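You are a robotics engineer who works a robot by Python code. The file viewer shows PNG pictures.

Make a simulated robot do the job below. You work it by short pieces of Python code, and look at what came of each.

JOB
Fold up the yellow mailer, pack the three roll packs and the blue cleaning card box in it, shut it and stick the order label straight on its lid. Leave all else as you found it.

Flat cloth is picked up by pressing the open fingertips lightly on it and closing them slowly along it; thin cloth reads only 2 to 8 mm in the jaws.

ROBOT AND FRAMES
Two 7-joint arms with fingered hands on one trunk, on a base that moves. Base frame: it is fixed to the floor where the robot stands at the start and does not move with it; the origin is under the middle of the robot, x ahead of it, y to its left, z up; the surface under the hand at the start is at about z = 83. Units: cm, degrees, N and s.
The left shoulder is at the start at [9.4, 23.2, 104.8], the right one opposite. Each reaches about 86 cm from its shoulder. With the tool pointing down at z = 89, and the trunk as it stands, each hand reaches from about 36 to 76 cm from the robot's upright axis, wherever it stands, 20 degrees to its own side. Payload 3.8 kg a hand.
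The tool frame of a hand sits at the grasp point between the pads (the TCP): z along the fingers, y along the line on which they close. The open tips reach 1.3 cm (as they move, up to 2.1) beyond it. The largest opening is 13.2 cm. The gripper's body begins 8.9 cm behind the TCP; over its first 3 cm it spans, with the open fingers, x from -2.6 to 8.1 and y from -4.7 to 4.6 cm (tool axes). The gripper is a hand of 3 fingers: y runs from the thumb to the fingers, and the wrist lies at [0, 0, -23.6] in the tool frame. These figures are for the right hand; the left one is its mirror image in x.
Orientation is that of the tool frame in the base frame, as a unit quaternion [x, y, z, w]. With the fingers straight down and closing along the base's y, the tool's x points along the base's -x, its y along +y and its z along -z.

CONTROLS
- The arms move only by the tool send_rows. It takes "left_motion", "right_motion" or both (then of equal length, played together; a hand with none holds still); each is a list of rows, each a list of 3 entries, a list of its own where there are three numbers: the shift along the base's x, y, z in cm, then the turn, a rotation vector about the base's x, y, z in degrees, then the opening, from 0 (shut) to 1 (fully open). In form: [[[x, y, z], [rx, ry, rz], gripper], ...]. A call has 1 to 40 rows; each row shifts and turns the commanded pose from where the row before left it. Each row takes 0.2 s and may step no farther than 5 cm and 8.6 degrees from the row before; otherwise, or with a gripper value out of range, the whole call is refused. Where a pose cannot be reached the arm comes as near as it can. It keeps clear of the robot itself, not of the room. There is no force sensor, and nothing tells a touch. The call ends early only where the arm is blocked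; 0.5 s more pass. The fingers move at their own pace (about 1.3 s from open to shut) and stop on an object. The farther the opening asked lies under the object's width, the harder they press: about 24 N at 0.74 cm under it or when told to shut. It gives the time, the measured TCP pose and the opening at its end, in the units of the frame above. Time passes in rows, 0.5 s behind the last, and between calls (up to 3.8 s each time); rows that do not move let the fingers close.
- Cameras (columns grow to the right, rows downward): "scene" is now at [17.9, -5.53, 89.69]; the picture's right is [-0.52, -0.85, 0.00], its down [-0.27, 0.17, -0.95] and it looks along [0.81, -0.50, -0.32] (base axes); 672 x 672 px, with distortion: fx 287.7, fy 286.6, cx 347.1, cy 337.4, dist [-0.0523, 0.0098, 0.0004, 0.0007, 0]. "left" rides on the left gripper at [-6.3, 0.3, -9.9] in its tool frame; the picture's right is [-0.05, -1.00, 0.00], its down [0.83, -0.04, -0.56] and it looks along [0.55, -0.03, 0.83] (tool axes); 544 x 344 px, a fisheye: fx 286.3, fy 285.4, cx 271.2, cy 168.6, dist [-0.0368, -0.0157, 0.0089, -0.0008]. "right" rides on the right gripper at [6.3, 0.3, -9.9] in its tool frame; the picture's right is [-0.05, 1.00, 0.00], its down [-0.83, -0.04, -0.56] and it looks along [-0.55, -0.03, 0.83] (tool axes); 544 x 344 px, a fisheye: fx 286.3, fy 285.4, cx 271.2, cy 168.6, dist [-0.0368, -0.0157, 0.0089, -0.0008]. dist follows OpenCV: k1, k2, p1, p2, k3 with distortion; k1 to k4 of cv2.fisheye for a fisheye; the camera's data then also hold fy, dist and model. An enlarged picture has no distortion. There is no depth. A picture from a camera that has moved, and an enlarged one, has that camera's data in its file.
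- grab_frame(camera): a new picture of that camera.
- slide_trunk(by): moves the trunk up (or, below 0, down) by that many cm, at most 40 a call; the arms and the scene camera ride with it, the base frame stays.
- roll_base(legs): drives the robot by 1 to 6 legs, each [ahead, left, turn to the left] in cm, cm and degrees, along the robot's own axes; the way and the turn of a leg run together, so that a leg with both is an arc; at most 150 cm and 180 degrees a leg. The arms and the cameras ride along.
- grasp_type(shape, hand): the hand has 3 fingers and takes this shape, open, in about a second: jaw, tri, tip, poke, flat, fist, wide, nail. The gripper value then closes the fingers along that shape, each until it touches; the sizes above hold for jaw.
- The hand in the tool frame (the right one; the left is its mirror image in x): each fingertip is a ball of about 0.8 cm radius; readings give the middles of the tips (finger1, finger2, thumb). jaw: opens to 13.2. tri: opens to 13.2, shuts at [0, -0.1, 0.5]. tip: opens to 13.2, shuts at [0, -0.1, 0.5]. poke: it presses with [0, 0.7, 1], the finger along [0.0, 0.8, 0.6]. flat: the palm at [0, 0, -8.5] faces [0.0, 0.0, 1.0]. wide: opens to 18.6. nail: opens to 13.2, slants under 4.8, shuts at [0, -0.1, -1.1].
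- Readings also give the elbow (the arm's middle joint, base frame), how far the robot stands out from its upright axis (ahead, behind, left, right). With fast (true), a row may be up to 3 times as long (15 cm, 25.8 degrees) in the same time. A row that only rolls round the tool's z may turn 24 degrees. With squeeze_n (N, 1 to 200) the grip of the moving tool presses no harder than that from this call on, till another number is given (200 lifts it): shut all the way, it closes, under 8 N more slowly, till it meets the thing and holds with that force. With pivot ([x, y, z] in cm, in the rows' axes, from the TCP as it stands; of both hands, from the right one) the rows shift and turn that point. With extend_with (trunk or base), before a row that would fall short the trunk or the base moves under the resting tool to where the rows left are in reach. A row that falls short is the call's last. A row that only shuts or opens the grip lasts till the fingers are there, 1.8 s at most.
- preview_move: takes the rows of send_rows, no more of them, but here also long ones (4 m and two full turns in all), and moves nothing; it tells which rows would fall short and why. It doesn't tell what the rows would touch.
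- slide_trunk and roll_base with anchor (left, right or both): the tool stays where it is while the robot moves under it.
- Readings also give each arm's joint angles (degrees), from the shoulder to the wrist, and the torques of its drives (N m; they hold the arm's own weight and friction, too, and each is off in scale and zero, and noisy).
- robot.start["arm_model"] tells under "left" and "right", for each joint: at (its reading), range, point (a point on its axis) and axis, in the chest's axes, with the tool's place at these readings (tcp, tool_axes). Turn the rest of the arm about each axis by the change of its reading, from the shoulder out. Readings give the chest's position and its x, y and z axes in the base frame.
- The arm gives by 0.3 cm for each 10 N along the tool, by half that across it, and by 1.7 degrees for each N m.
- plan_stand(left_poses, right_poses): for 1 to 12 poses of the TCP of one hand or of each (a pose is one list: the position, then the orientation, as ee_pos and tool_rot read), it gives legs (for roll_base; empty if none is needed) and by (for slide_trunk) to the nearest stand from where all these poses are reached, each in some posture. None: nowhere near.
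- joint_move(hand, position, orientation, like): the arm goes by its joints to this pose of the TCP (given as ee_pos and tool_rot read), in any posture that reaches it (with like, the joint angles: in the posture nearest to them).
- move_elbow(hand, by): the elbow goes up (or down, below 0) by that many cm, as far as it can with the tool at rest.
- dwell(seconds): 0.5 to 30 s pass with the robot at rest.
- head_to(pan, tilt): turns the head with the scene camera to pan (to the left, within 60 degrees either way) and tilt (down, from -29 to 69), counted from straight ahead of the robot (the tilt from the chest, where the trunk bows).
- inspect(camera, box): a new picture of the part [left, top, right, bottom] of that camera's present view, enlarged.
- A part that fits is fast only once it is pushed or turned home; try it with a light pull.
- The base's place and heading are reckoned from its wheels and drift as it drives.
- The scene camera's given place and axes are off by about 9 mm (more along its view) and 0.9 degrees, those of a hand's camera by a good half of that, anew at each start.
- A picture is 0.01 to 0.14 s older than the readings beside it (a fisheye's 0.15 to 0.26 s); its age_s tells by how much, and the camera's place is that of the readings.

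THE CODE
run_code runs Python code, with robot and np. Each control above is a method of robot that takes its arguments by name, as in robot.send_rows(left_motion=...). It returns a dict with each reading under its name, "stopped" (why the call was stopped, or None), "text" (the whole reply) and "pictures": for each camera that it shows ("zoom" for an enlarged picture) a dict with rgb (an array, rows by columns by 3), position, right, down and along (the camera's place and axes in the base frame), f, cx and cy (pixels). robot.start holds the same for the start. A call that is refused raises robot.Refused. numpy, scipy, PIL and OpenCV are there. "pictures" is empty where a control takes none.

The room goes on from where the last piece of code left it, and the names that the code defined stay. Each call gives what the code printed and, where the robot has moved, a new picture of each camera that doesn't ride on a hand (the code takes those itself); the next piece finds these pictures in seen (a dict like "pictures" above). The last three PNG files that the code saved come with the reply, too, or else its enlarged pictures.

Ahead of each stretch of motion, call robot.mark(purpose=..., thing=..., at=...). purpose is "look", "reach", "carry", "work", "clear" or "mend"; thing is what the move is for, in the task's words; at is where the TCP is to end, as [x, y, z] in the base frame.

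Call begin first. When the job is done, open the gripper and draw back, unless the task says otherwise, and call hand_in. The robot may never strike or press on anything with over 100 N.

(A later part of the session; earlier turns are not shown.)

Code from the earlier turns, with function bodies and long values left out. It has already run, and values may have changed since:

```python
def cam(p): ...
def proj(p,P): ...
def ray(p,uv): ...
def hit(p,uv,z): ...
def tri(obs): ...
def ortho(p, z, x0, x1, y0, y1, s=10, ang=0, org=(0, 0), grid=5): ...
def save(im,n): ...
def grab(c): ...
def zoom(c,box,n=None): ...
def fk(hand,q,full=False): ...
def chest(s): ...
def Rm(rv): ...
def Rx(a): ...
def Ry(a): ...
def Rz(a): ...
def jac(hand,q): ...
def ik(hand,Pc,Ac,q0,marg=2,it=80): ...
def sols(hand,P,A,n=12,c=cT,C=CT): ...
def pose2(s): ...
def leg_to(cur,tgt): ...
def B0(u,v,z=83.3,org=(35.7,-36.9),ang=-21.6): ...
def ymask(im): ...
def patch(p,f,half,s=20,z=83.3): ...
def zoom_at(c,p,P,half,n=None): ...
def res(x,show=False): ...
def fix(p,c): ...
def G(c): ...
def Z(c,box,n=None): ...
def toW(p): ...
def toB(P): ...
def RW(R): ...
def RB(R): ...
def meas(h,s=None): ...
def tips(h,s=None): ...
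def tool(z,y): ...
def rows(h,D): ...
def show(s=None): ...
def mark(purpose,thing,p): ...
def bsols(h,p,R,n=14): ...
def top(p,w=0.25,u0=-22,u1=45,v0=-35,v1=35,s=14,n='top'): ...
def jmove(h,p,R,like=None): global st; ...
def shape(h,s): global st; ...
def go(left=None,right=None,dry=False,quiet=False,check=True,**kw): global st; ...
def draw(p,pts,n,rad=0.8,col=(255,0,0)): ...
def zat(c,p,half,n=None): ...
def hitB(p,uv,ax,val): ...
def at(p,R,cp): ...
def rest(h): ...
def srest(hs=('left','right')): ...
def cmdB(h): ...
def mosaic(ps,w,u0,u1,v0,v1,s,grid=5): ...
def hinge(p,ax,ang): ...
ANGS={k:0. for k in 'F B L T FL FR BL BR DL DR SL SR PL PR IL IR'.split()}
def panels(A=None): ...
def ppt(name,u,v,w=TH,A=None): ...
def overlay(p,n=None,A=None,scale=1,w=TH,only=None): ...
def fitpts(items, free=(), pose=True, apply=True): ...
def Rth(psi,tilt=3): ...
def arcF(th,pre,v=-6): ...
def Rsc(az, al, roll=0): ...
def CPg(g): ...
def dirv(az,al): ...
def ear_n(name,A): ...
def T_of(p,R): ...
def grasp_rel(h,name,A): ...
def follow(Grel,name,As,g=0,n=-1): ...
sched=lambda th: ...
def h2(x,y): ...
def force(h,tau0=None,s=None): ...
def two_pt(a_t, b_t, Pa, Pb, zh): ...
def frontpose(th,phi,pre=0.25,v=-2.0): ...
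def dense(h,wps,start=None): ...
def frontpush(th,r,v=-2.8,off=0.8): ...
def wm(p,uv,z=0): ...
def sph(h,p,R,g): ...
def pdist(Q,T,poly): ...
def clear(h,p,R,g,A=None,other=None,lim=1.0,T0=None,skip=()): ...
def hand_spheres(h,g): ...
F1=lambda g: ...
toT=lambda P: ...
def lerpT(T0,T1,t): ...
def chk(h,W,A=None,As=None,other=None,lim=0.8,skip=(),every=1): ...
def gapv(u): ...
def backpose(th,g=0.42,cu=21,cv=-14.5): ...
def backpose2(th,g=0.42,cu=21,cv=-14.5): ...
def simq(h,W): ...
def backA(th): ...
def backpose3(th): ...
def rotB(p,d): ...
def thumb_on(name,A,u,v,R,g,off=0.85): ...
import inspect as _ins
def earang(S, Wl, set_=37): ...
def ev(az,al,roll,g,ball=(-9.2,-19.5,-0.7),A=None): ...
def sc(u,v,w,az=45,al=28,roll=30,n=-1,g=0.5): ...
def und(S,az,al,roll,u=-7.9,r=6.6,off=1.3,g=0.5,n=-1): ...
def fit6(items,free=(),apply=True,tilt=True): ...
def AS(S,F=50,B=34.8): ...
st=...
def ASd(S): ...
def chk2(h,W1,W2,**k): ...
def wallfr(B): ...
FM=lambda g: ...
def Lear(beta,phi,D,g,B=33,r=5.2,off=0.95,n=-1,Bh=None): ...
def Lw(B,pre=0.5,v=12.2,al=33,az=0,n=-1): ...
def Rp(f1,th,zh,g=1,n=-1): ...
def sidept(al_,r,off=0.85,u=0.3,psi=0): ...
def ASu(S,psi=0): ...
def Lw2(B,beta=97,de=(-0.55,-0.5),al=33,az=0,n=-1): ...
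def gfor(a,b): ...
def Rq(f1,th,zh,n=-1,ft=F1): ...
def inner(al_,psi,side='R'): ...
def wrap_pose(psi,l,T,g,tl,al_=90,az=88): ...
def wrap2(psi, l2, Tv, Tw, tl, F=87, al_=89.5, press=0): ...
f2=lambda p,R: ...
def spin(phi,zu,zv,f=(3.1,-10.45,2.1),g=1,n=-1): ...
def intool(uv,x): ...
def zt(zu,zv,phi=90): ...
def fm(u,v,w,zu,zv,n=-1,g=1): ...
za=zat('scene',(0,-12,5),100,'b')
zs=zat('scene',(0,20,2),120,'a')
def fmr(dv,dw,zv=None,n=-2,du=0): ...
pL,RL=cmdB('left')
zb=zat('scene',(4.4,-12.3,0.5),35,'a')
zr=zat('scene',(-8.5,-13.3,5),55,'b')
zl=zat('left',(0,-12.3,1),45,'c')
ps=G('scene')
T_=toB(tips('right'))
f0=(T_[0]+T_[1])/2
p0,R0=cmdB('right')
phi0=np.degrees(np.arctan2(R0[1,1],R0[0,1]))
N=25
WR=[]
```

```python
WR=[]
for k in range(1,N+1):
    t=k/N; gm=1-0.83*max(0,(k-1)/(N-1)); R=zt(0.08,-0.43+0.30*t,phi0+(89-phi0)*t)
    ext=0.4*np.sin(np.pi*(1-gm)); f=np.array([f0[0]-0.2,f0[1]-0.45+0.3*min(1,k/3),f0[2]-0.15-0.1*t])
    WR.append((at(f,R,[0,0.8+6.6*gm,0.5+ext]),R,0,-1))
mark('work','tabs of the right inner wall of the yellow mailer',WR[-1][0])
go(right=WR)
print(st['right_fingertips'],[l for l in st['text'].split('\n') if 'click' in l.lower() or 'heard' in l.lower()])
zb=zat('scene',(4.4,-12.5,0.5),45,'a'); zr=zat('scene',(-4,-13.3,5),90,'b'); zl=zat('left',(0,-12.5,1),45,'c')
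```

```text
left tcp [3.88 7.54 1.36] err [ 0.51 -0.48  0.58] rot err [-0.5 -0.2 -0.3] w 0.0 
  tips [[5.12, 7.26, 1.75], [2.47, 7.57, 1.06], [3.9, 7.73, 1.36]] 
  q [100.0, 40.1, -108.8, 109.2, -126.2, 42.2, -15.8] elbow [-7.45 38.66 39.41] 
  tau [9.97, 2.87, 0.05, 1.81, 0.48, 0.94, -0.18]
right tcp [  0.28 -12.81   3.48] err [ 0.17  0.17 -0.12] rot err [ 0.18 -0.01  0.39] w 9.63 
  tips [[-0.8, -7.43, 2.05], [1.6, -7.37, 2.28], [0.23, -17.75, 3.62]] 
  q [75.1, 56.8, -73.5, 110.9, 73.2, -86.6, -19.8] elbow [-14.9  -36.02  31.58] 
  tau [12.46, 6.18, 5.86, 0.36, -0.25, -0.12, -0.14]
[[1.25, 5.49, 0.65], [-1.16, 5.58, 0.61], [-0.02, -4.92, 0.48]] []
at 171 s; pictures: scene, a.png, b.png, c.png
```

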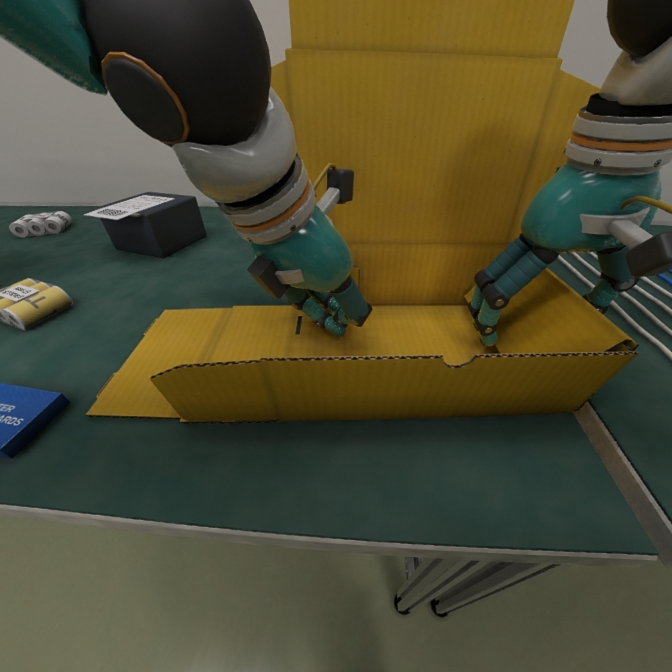

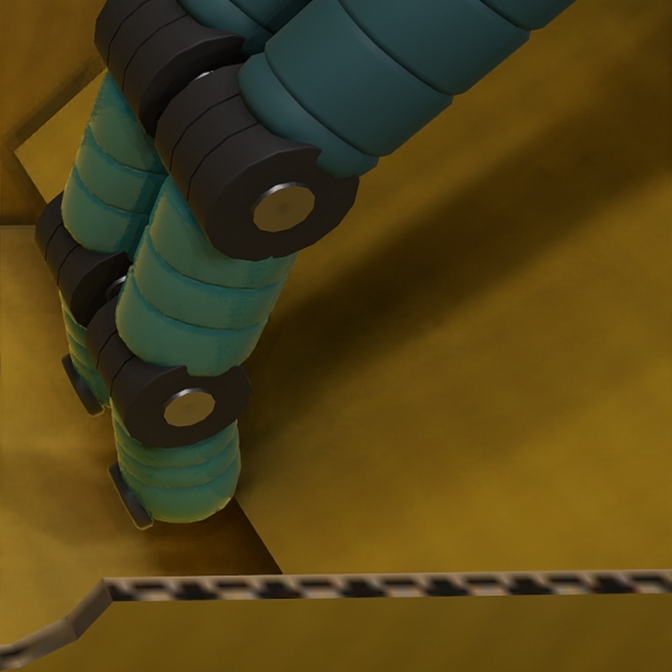

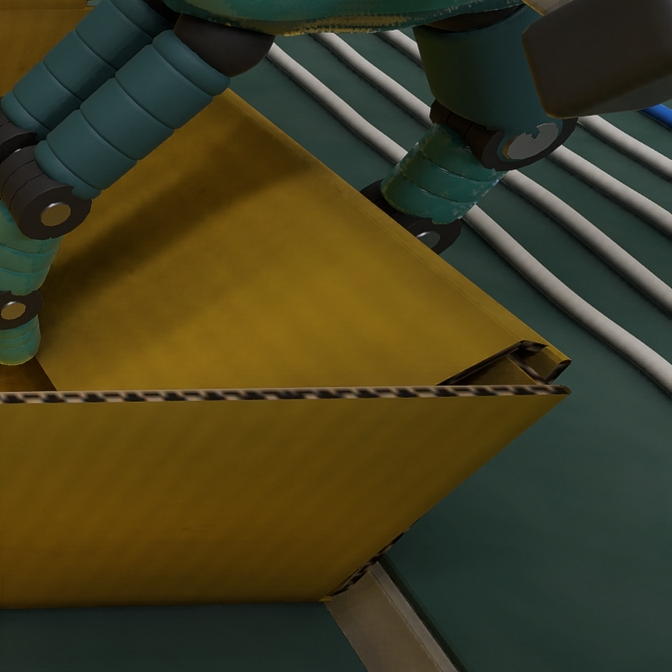

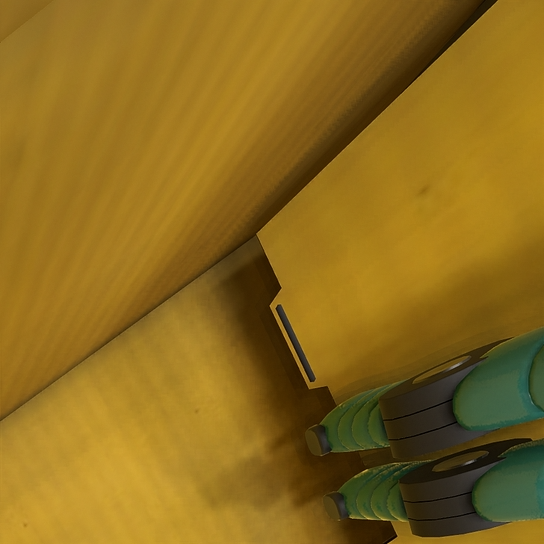

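```python
p0,R0=cmdB('right'); print(p0)
WR=[(p0+[0,-0.15,1.2],zt(0.08,-0.05,89),0,-3),(p0+[0,0.6,1.15],zt(0.08,0.0,89),0,-3),(p0+[0,1.3,1.0],zt(0.08,0.0,89),0,-3)]
mark('work','tabs of the right inner wall of the yellow mailer',WR[-1][0])
go(right=WR)
print(st['right_fingertips'])
zr=zat('scene',(-2,-12,5),90,'b'); zl=zat('left',(0,-11,2),50,'c'); overlay(G('right'),'a',scale=2)
```

```text
[  0.11 -12.98   3.6 ]
left tcp [3.87 7.54 1.37] err [ 0.51 -0.48  0.59] rot err [-0.5 -0.2 -0.3] w 0.0 
  tips [[5.11, 7.26, 1.76], [2.46, 7.57, 1.07], [3.89, 7.73, 1.37]] 
  q [99.9, 40.1, -108.8, 109.2, -126.2, 42.3, -15.8] elbow [-7.3  38.78 39.32] 
  tau [9.63, 3.04, 0.37, 1.93, 0.56, 0.77, -0.19]
right tcp [  0.18 -11.66   4.58] err [ 0.07  0.03 -0.02] rot err [-0.07 -0.18  0.56] w 4.08 
  tips [[-0.97, -8.67, 4.01], [1.48, -8.8, 4.17], [0.22, -14.3, 4.31]] 
  q [73.3, 59.5, -70.0, 112.1, 76.4, -81.8, -22.6] elbow [-16.28 -37.2   31.89] 
  tau [12.46, 4.42, 5.83, 1.06, 0.31, 0.6, -0.17]
[[1.22, 2.98, 0.47], [-1.24, 2.87, 0.52], [-0.04, -2.64, 0.27]]
at 175 s; pictures: scene, b.png, c.png, a.png
```

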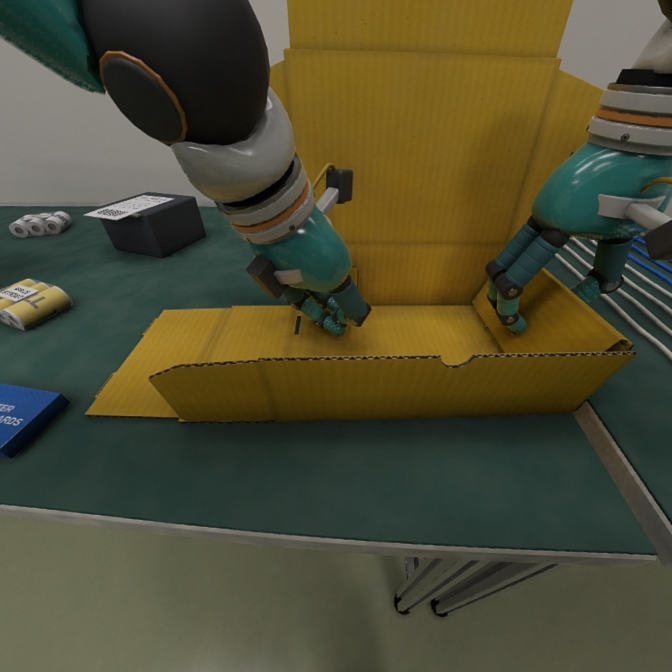

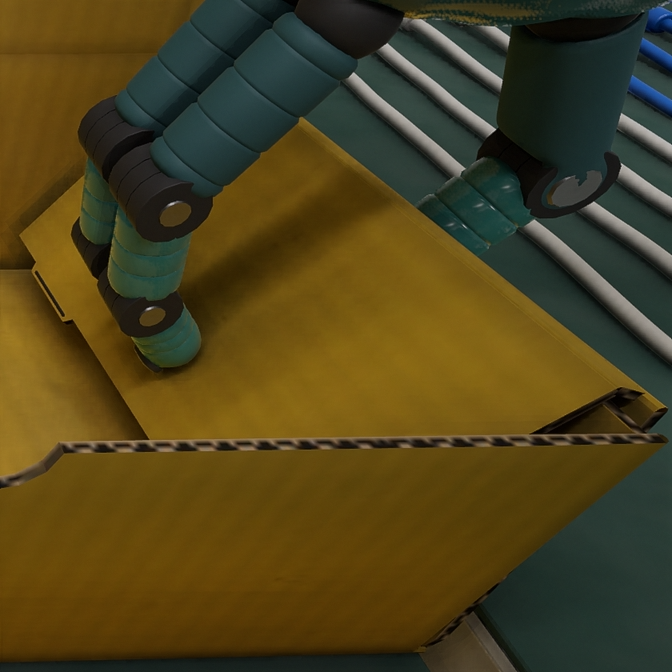

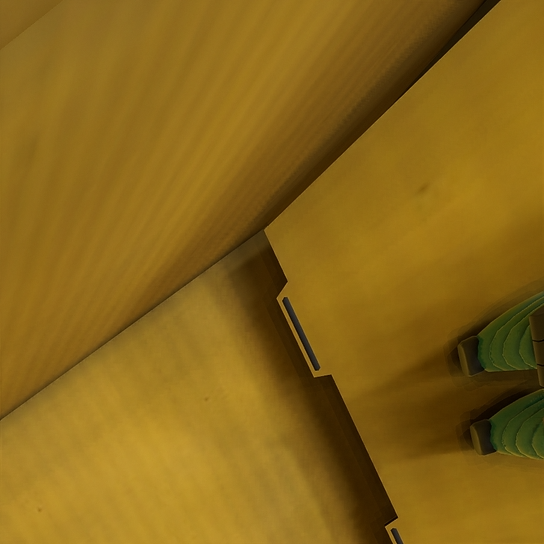

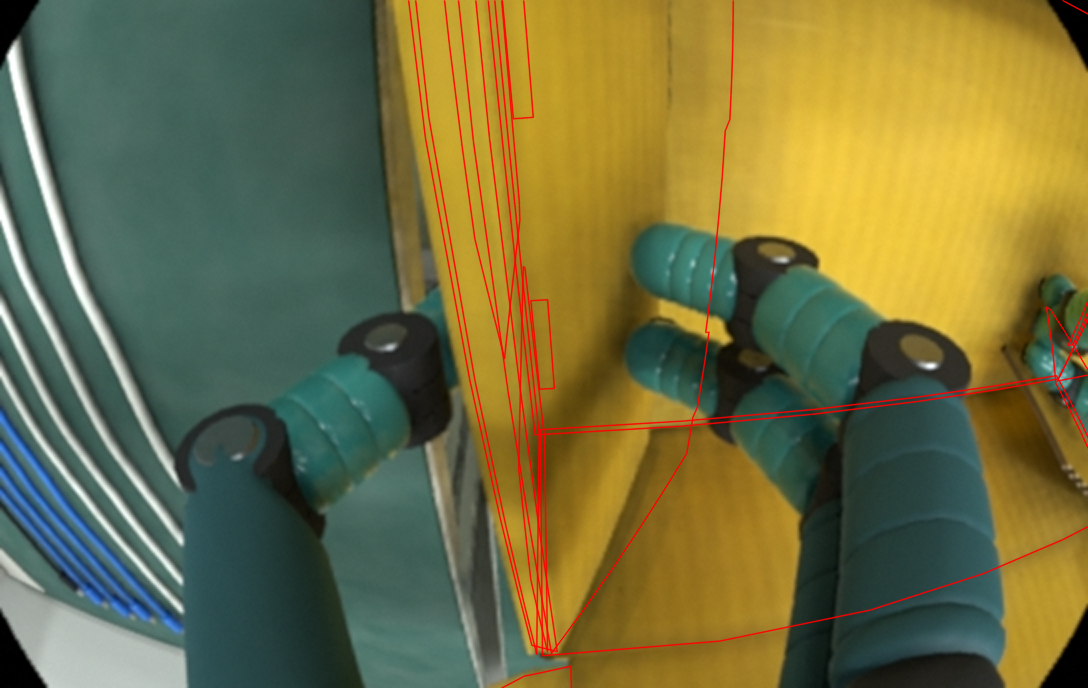

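```python
p0,R0=cmdB('right')
WR=[(p0+[0,0.15,-1.35],R0,0,-2),(p0+[0,-0.2,-1.6],R0,0,-3),(p0+[0,-0.6,-1.7],R0,0,-3)]
mark('work','tabs of the right inner wall of the yellow mailer',WR[-1][0])
go(right=WR)
print(st['right_fingertips'],[l for l in st['text'].split('\n') if 'click' in l.lower() or 'heard' in l.lower()])
zr=zat('scene',(-2,-12,5),90,'b'); zl=zat('left',(0,-12,1),50,'c'); overlay(G('right'),'a',scale=2)
```

```text
left tcp [3.77 7.69 1.51] err [ 0.41 -0.32  0.73] rot err [-0.38 -0.33 -0.36] w 0.0 
  tips [[5.01, 7.42, 1.9], [2.37, 7.73, 1.21], [3.79, 7.88, 1.51]] 
  q [100.0, 40.1, -108.9, 109.1, -126.1, 42.2, -15.9] elbow [-7.45 38.75 39.23] 
  tau [9.59, 1.85, 0.73, 2.81, 0.56, 0.55, -0.09]
right tcp [  0.19 -12.31   3.78] err [ 0.08 -0.03  0.88] rot err [-0.21 -0.67  0.33] w 2.59 
  tips [[-0.94, -10.87, 3.61], [1.41, -10.94, 3.7], [0.23, -13.8, 3.79]] 
  q [72.1, 60.1, -70.2, 111.8, 75.4, -80.7, -23.3] elbow [-16.51 -37.47  31.79] 
  tau [5.41, 1.34, 1.48, 0.09, 0.3, 1.88, -0.22]
[[1.15, 1.43, 0.06], [-1.2, 1.39, 0.19], [-0.06, -1.49, 0.0]] []
at 177 s; pictures: scene, b.png, c.png, a.png
```

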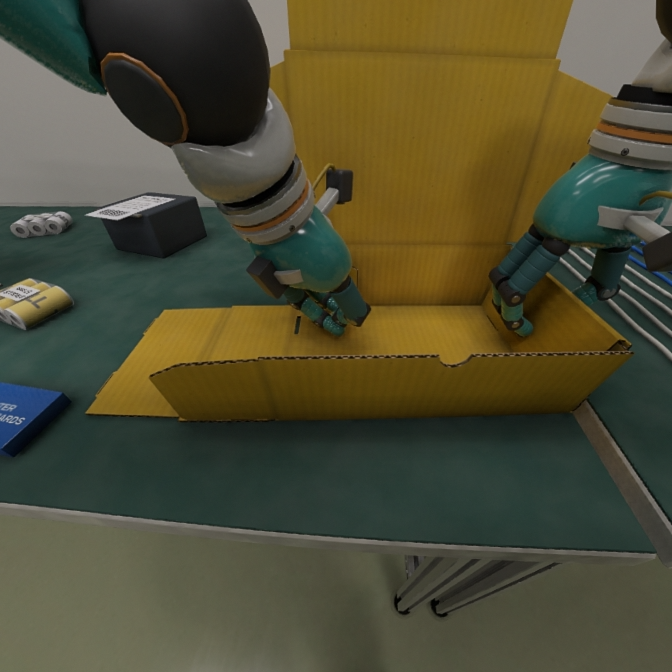

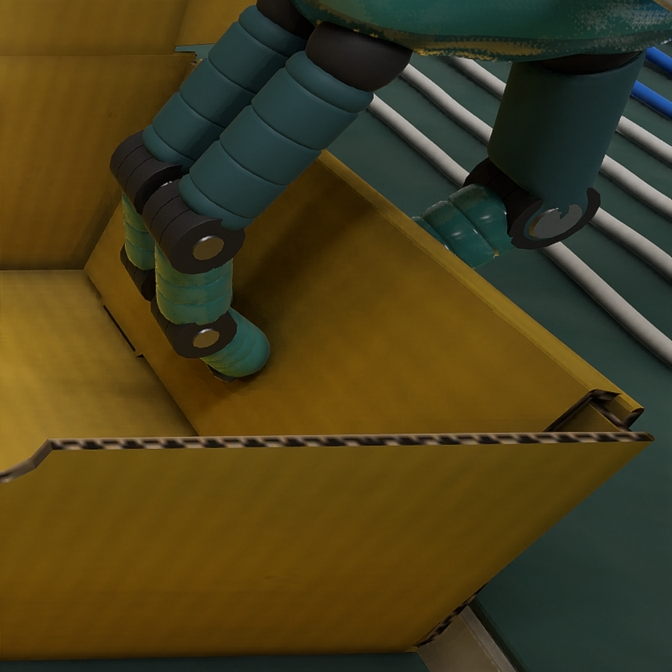

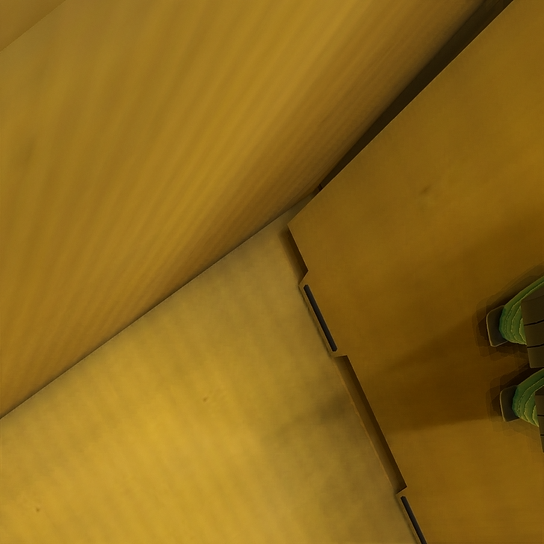

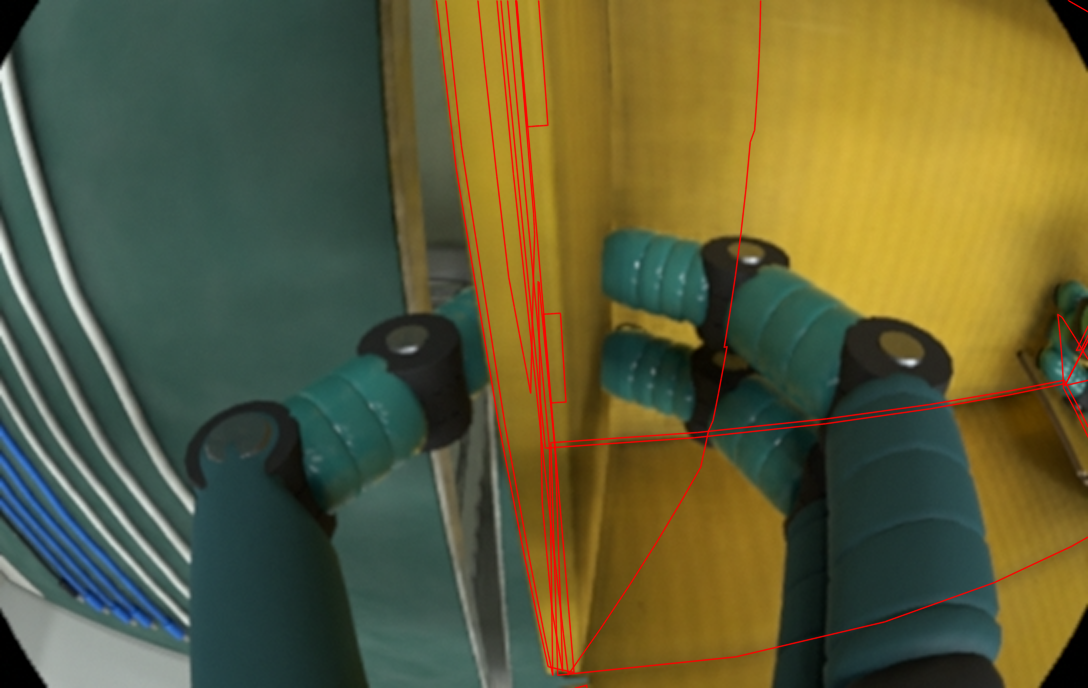

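```python
p0,R0=cmdB('right')
WR=[(p0+[0,0,0.75],R0,0,-2),(p0+[0,-0.15,0.75],Rx(14)@R0,0,-4),(None,None,0,-2)]
mark('work','tabs of the right inner wall of the yellow mailer',WR[1][0])
go(right=WR)
print(st['right_fingertips'],[l for l in st['text'].split('\n') if 'click' in l.lower() or 'heard' in l.lower()])
zr=zat('scene',(-2,-12,5),90,'b'); zl=zat('left',(0,-12,1),50,'c'); overlay(G('right'),'a',scale=2)
```

```text
left tcp [3.78 7.7  1.51] err [ 0.42 -0.32  0.73] rot err [-0.41 -0.32 -0.26] w 0.0 
  tips [[5.02, 7.42, 1.9], [2.38, 7.73, 1.21], [3.8, 7.89, 1.51]] 
  q [100.0, 40.2, -108.9, 109.3, -126.1, 42.4, -15.9] elbow [-7.45 38.75 39.23] 
  tau [10.71, 1.79, 1.56, 2.06, 0.25, 0.37, -0.11]
right tcp [  0.23 -12.66   4.  ] err [ 0.12 -0.22  0.35] rot err [-0.52 -0.41  0.33] w 2.42 
  tips [[-0.88, -11.11, 3.97], [1.51, -11.05, 4.19], [0.19, -13.8, 3.7]] 
  q [66.2, 67.3, -66.0, 111.6, 83.7, -67.7, -32.9] elbow [-20.29 -40.92  31.67] 
  tau [11.04, 2.6, 6.37, 2.43, 0.62, 1.98, -0.1]
[[1.16, 1.49, 0.29], [-1.24, 1.62, 0.3], [0.03, -1.18, 0.02]] []
at 178 s; pictures: scene, b.png, c.png, a.png
```

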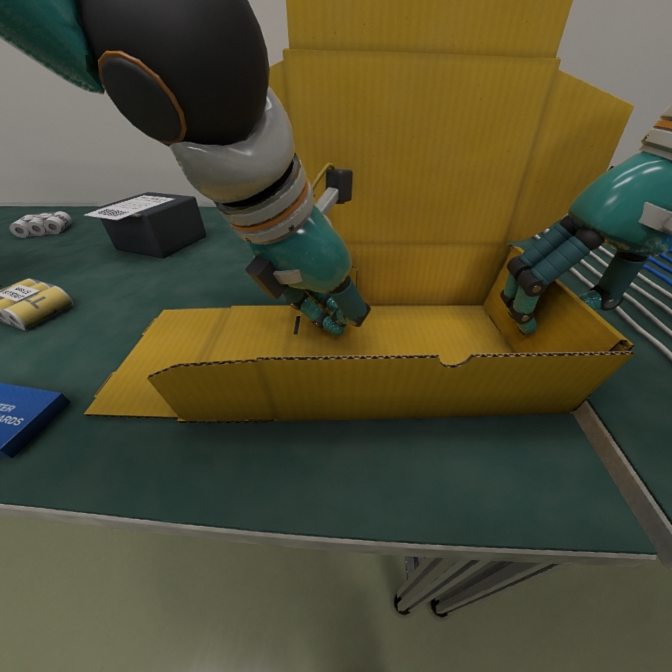

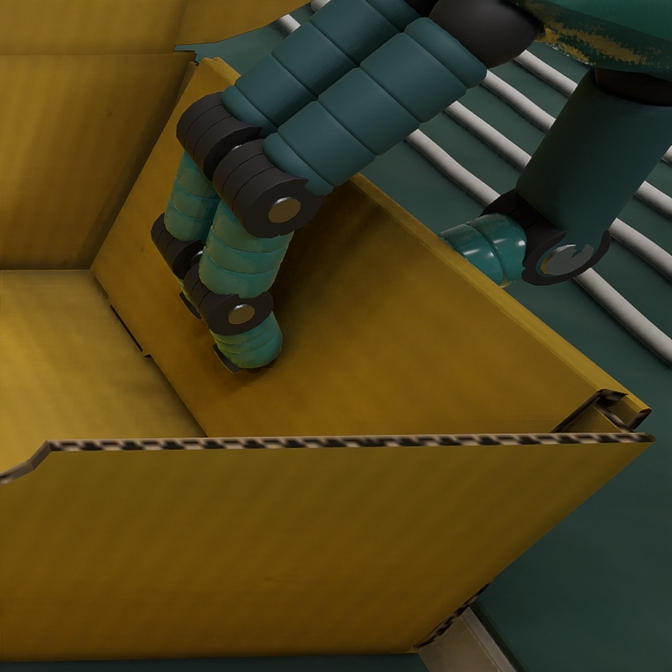

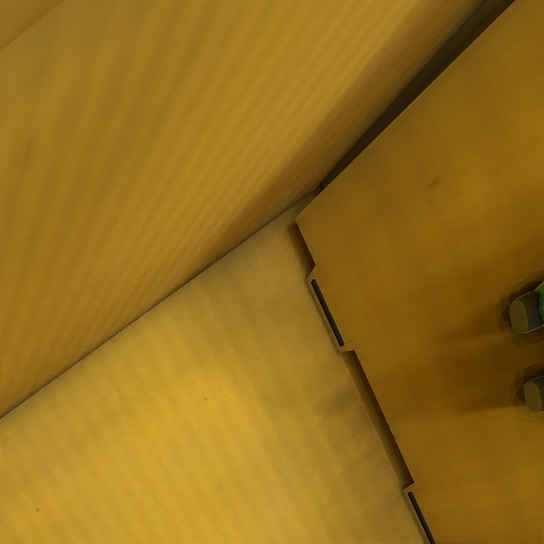

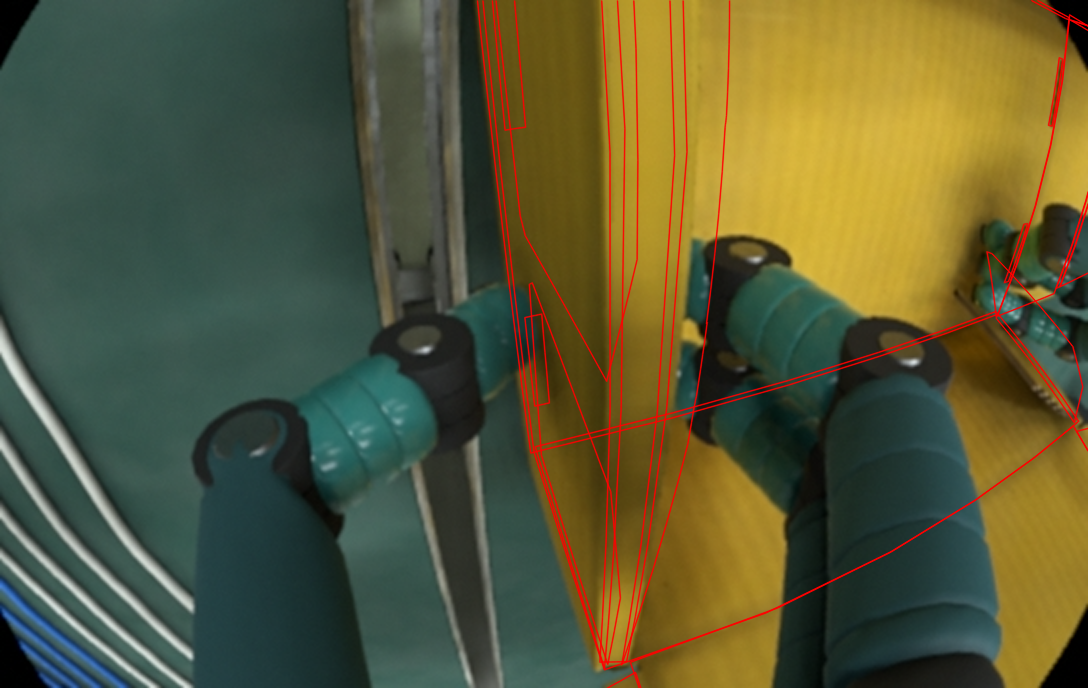

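```python
z1=zat('scene',(-8.3,-12.6,8.3),22,'a'); z2=zat('left',(4.4,-11.5,0.4),18,'b'); z3=zat('scene',(8.2,-12.6,8.3),16,'c')
```

```text
at 178 s; pictures: a.png, b.png, c.png
```

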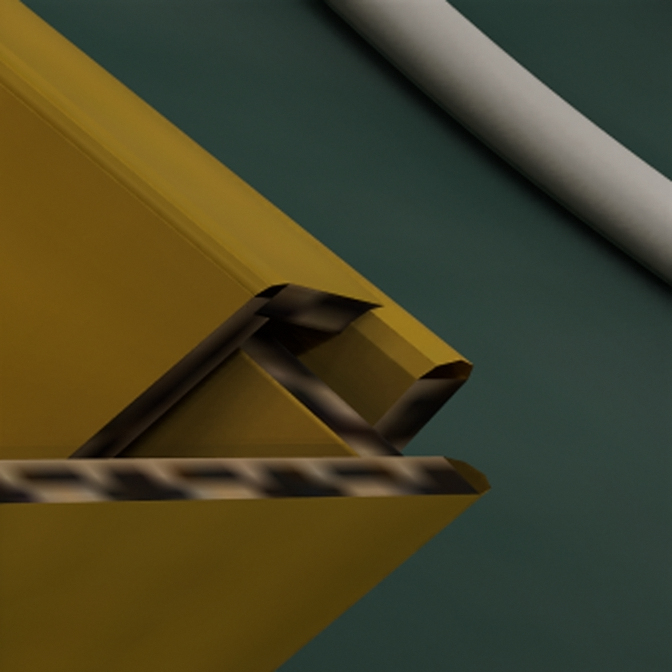

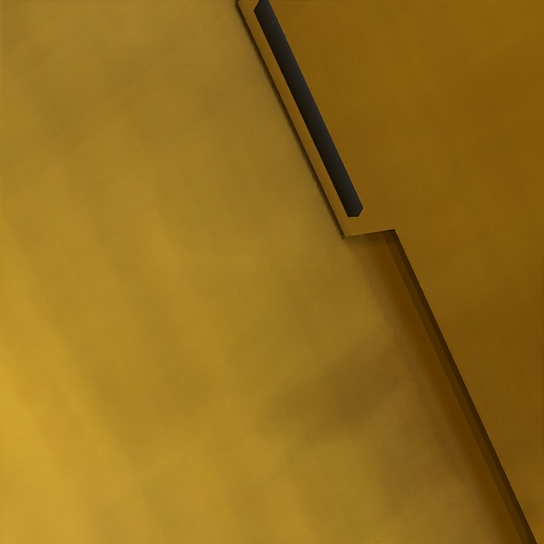

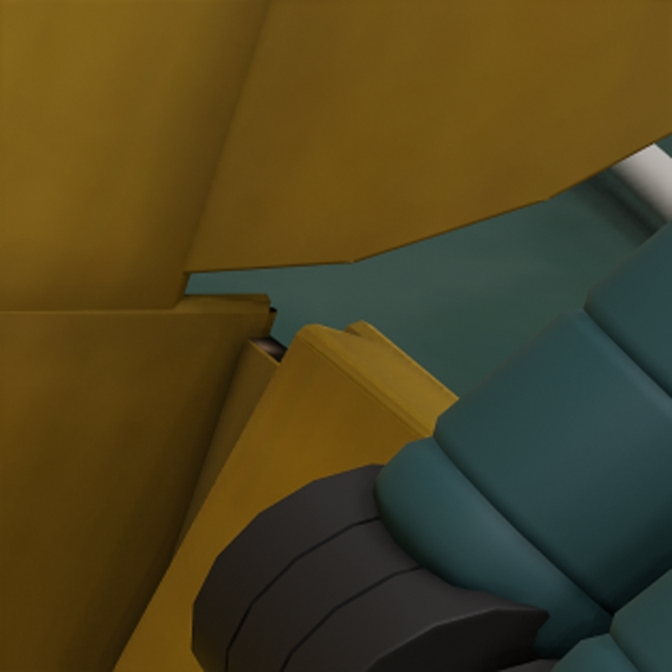

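```python
p0,R0=cmdB('right')
WR=[(p0+[0,-0.15,0.65],Rx(7)@R0,0,-3),(None,None,0,-2)]
mark('work','tabs of the right inner wall of the yellow mailer',WR[0][0])
go(right=WR)
print(st['right_fingertips'],[l for l in st['text'].split('\n') if 'click' in l.lower() or 'heard' in l.lower()])
z1=zat('scene',(-8.3,-12.6,8.3),22,'a'); zl=zat('left',(0,-12,1),50,'c'); zr=zat('scene',(-2,-12,5),90,'b')
```

```text
left tcp [3.81 7.75 1.53] err [ 0.44 -0.27  0.75] rot err [-0.41 -0.32 -0.26] w 0.0 
  tips [[5.05, 7.47, 1.92], [2.4, 7.78, 1.23], [3.82, 7.94, 1.53]] 
  q [100.1, 40.3, -108.9, 109.4, -126.1, 42.4, -15.9] elbow [-7.3  39.03 39.57] 
  tau [10.53, 1.59, 1.7, 1.58, 0.23, 0.18, -0.14]
right tcp [  0.29 -12.82   4.12] err [ 0.18 -0.23 -0.18] rot err [-0.64 -0.16  0.21] w 1.8 
  tips [[-0.87, -11.61, 4.28], [1.55, -11.52, 4.32], [0.25, -13.62, 3.75]] 
  q [62.2, 70.2, -63.0, 110.4, 89.9, -62.1, -39.6] elbow [-21.84 -42.3   31.58] 
  tau [12.58, 5.04, 7.89, 1.97, 0.86, 1.64, -0.17]
[[1.19, 1.17, 0.17], [-1.22, 1.3, 0.37], [0.03, -0.88, 0.07]] []
at 180 s; pictures: scene, a.png, c.png, b.png
```

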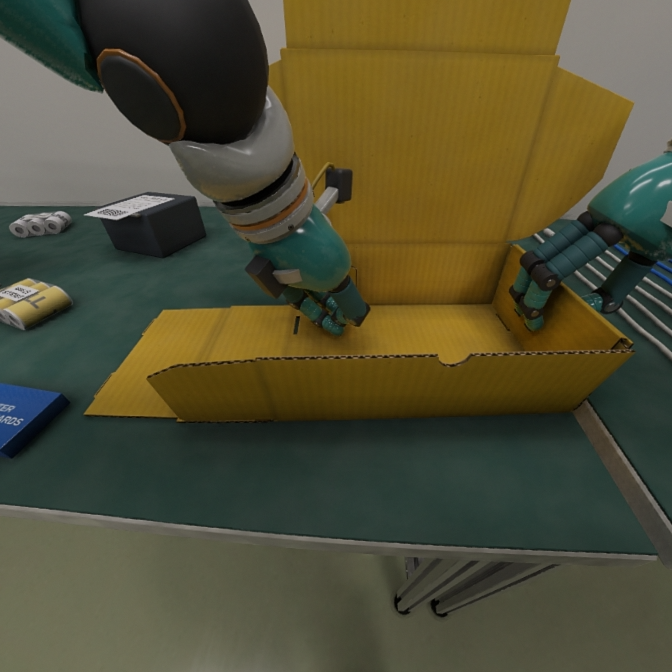

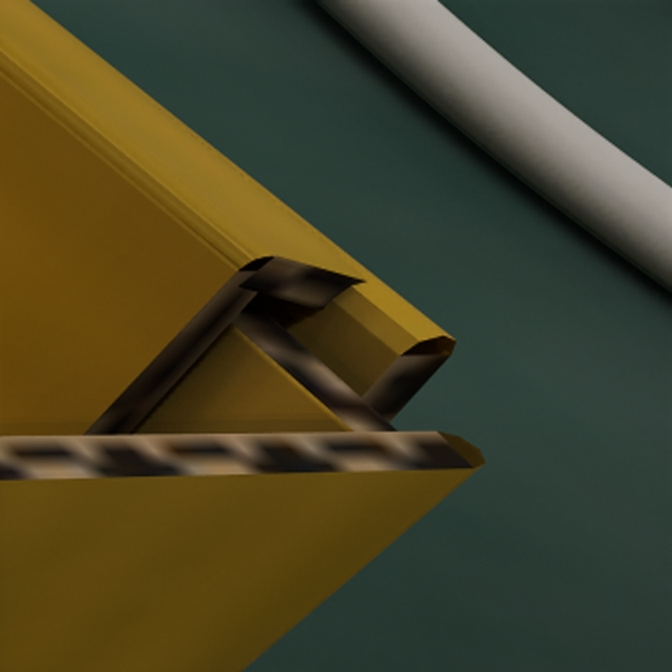

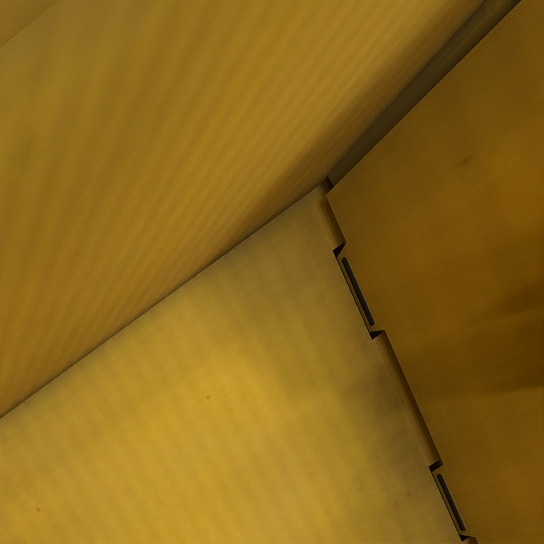

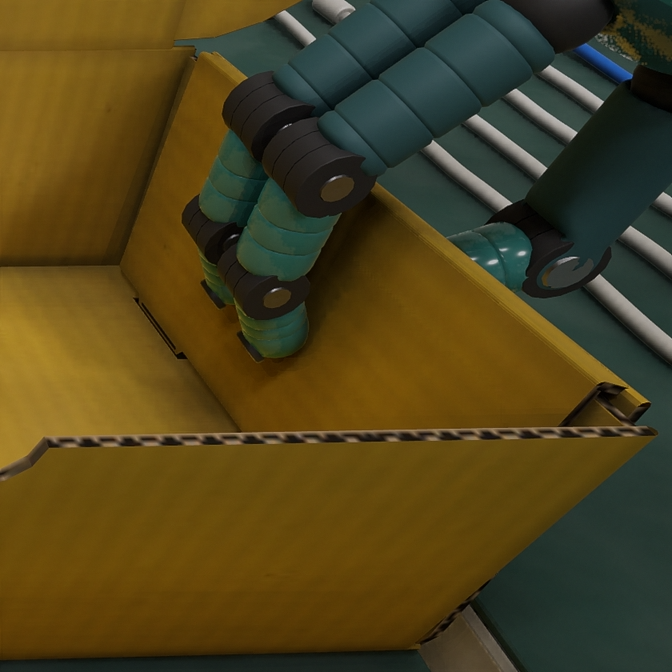

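```python
p0,R0=cmdB('right')
WR=[(p0+[0,0.15,-0.5],Rx(-16)@R0,0,-2),(p0+[0,0.3,-1.15],Rx(-32)@R0,0,-3),(None,None,0,-1)]
mark('work','top of the right double wall of the yellow mailer',WR[1][0])
go(right=WR)
print(st['right_fingertips']); print(st['text'][:200], st['text'][-300:])
z1=zat('scene',(-8.3,-12.6,8.3),22,'a'); zl=zat('left',(0,-12,1),50,'c'); zr=zat('scene',(-2,-12,5),90,'b')
```

```text
left tcp [3.83 7.73 1.4 ] err [ 0.47 -0.29  0.62] rot err [-0.41 -0.32 -0.26] w 0.0 
  tips [[5.08, 7.45, 1.79], [2.43, 7.76, 1.1], [3.85, 7.91, 1.4]] 
  q [99.9, 40.1, -109.0, 109.1, -126.0, 42.2, -16.0] elbow [-7.27 39.   39.52] 
  tau [9.86, 1.08, 1.24, 2.08, 0.49, 0.2, -0.09]
right tcp [  0.29 -12.42   3.79] err [ 0.18 -0.13  0.64] rot err [ 0.04 -0.4   0.42] w 1.62 
  tips [[-0.86, -11.54, 3.37], [1.51, -11.51, 3.64], [0.26, -13.63, 3.8]] 
  q [76.8, 54.3, -75.1, 110.2, 72.0, -89.8, -18.5] elbow [-14.15 -34.62  32.01] 
  tau [8.61, 1.16, 2.89, 0.72, 0.29, 1.63, -0.16]
[[1.17, 0.93, 0.14], [-1.21, 0.93, 0.08], [0.03, -1.19, 0.22]]
t: 180.8
left_ee_pos: [35.41, -35.24, 84.55]
left_tool_rot: [0.466, 0.852, -0.115, 0.208]
left_grip_width: 0.0
left_shape: jaw
left_fingertips: [[-1.2, 0.55, 0.18], [1.14, -0.84, -0.25], [0.09, 0.16,  0.0, -150.0]
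trunk travel left (down, up): [-47.8, 0.3]
robot x, y, heading: [-7.85, -19.84, -20.8]
stands out: [49.5, 28.0, 38.9, 48.4]
chest position: [-9.57, -19.19, 118.03]
chest axes: [[0.9259, -0.3522, -0.1368], [0.3555, 0.9347, -0.0001], [0.1279, -0.0485, 0.9906]]
head pan, tilt: [-0.1, 39.9]
at 181 s; pictures: scene, a.png, c.png, b.png
```

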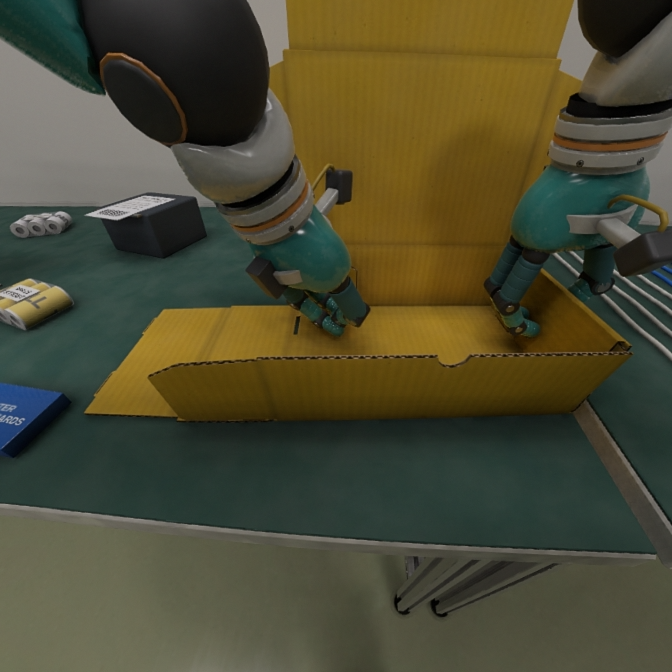

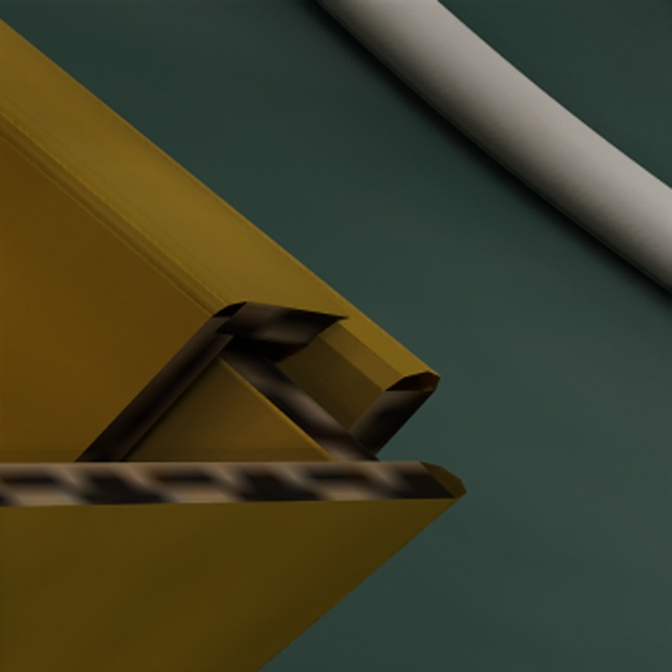

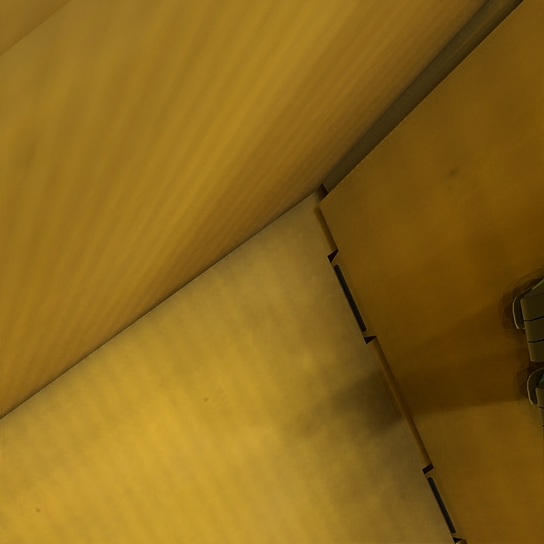

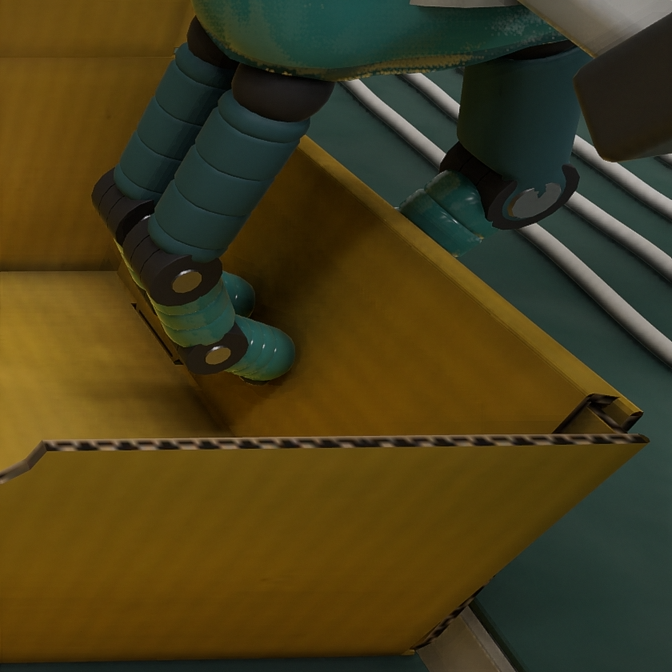

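```python
z2=zat('left',(4.4,-12.3,0.4),20,'a'); z3=zat('left',(-4.4,-12.3,0.4),24,'b'); z4=zat('scene',(-3.5,29.9,0.2),25,'c')
```

```text
at 181 s; pictures: a.png, b.png, c.png
```

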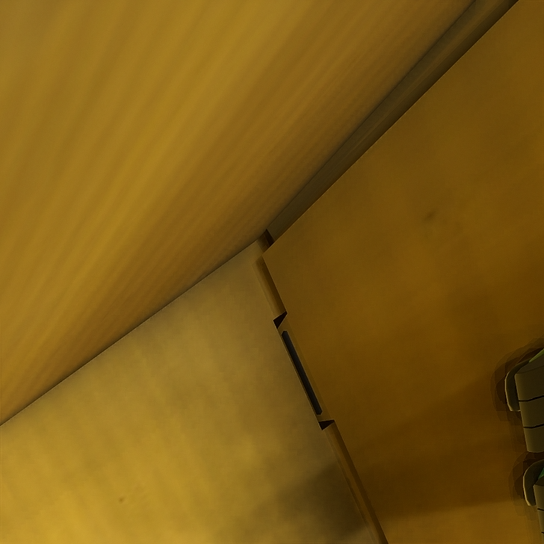

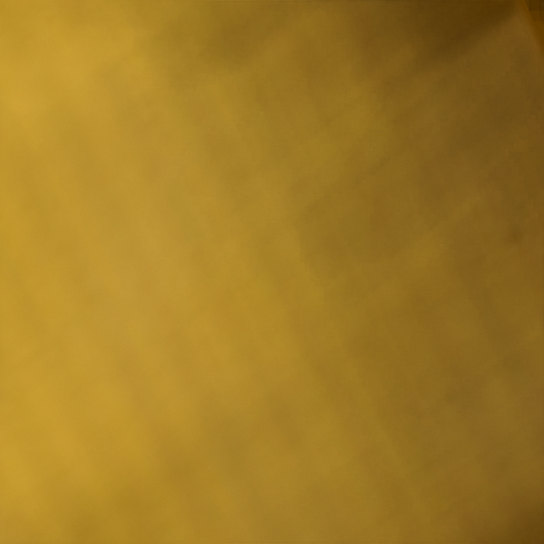

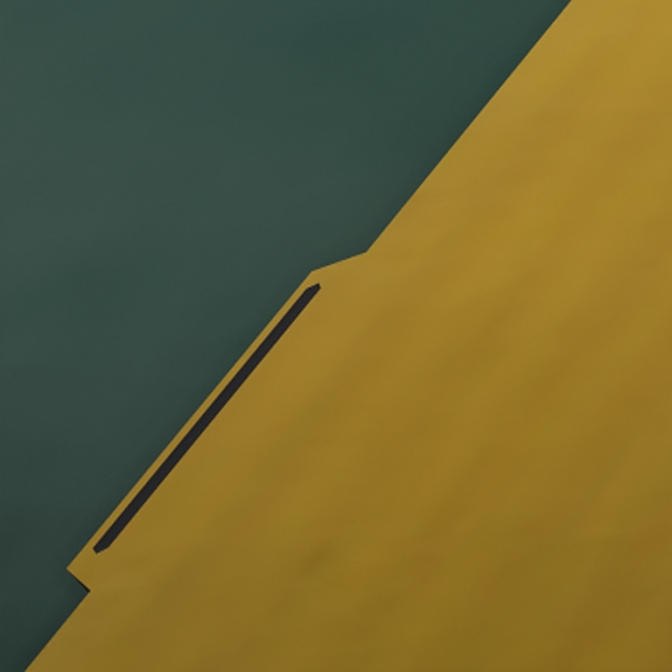

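```python
p0,R0=cmdB('right'); R1=zt(0.1,0.05,89)
WR=[(p0+[0,0,0.7],R0,0.55,-1),(p0+[0,0,0.9],R0,0.55,-2),(np.array([0,-13.6,9.0]),zt(0.1,-0.04,89),0.55,-2),(at((0,-12.7,10.2),R1,FM(0.55)),R1,0.55,-2)]
mark('reach','top of the right double wall of the yellow mailer',WR[-1][0])
go(right=WR)
ps=G('scene'); z1=zat('scene',(-8.3,-12.6,8.3),22,'a'); z2=zat('left',(0,-12,1),50,'b'); za=zat('scene',(-2,-12,5),90,'c')
```

```text
left tcp [3.85 7.72 1.4 ] err [ 0.48 -0.3   0.62] rot err [-0.49 -0.31 -0.38] w 0.0 
  tips [[5.09, 7.44, 1.79], [2.44, 7.76, 1.1], [3.86, 7.91, 1.4]] 
  q [99.9, 40.1, -109.0, 109.2, -126.1, 42.2, -16.0] elbow [-7.45 38.62 39.58] 
  tau [10.96, 2.16, 1.48, 1.84, 0.32, 0.41, -0.1]
right tcp [  0.1  -17.12  10.58] err [0.2  0.03 0.11] rot err [-0.07 -0.2   0.41] w 7.22 
  tips [[-1.05, -12.63, 10.22], [1.34, -12.68, 10.49], [0.12, -21.58, 9.97]] 
  q [74.3, 72.7, -65.1, 115.5, 85.8, -80.2, -31.5] elbow [-20.59 -41.72  35.96] 
  tau [11.51, 6.68, 6.17, -0.1, -0.03, 0.0, -0.1]
at 183 s; pictures: scene, a.png, b.png, c.png
```

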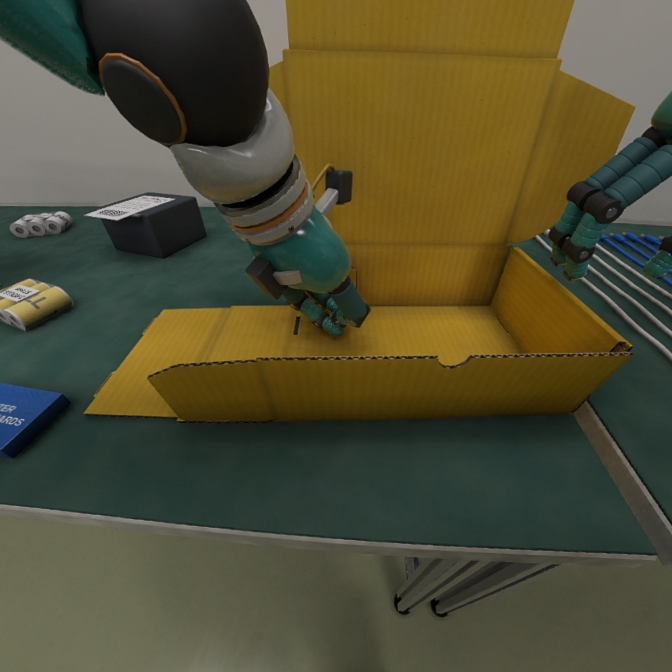

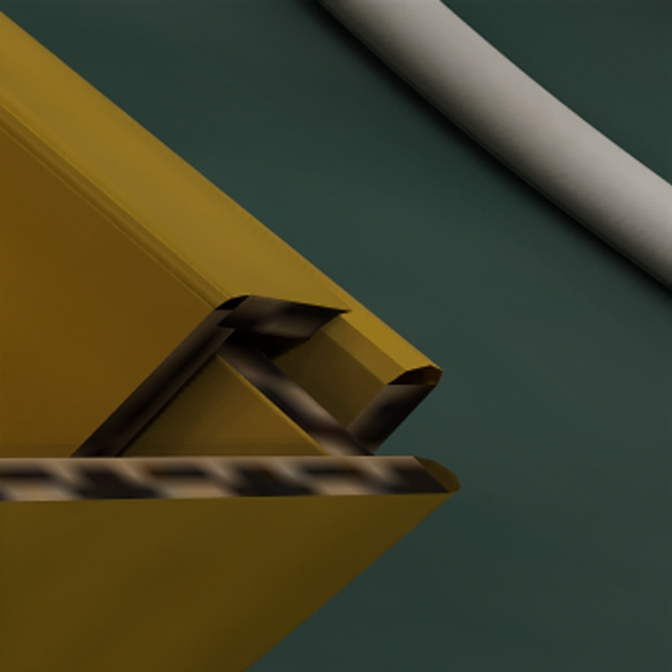

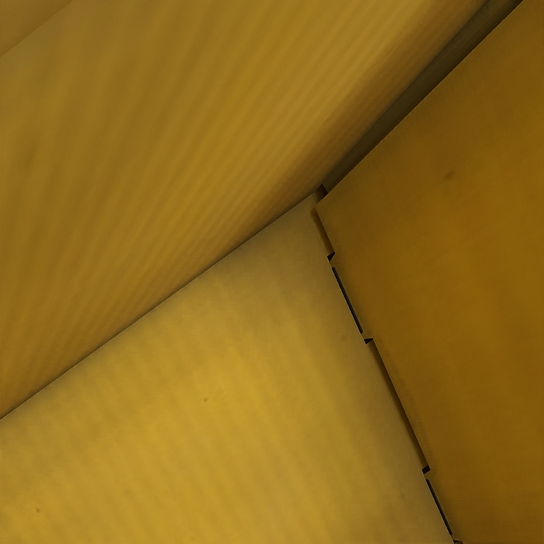

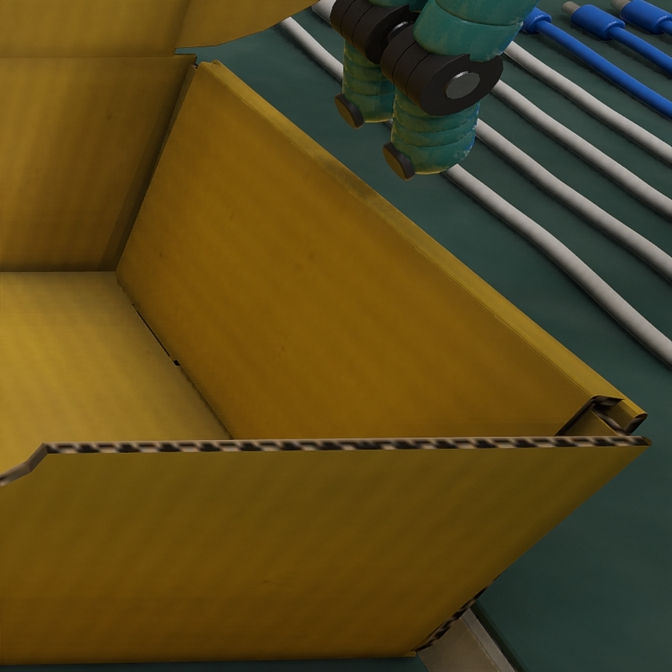

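```python
import inspect as _ins
ps=G('scene'); pl=G('left'); pr=G('right')
ANGS.update(PR=80,IR=100,SR=89)
overlay(ps,'s',scale=1.5); overlay(pl,'l',scale=2); overlay(pr,'r',scale=2)
show()
```

```text
left tcp [3.85 7.72 1.4 ] err [ 0.48 -0.3   0.62] rot err [-0.49 -0.31 -0.38] w 0.0 
  tips [[5.09, 7.44, 1.79], [2.44, 7.76, 1.1], [3.86, 7.91, 1.4]] 
  q [99.9, 40.1, -109.0, 109.2, -126.1, 42.2, -16.0] elbow [-7.45 38.62 39.58] 
  tau [10.96, 2.16, 1.48, 1.84, 0.32, 0.41, -0.1]
right tcp [  0.1  -17.12  10.58] err [0.2  0.03 0.11] rot err [-0.07 -0.2   0.41] w 7.22 
  tips [[-1.05, -12.63, 10.22], [1.34, -12.68, 10.49], [0.12, -21.58, 9.97]] 
  q [74.3, 72.7, -65.1, 115.5, 85.8, -80.2, -31.5] elbow [-20.59 -41.72  35.96] 
  tau [11.51, 6.68, 6.17, -0.1, -0.03, 0.0, -0.1]
at 183 s; pictures: s.png, l.png, r.png
```

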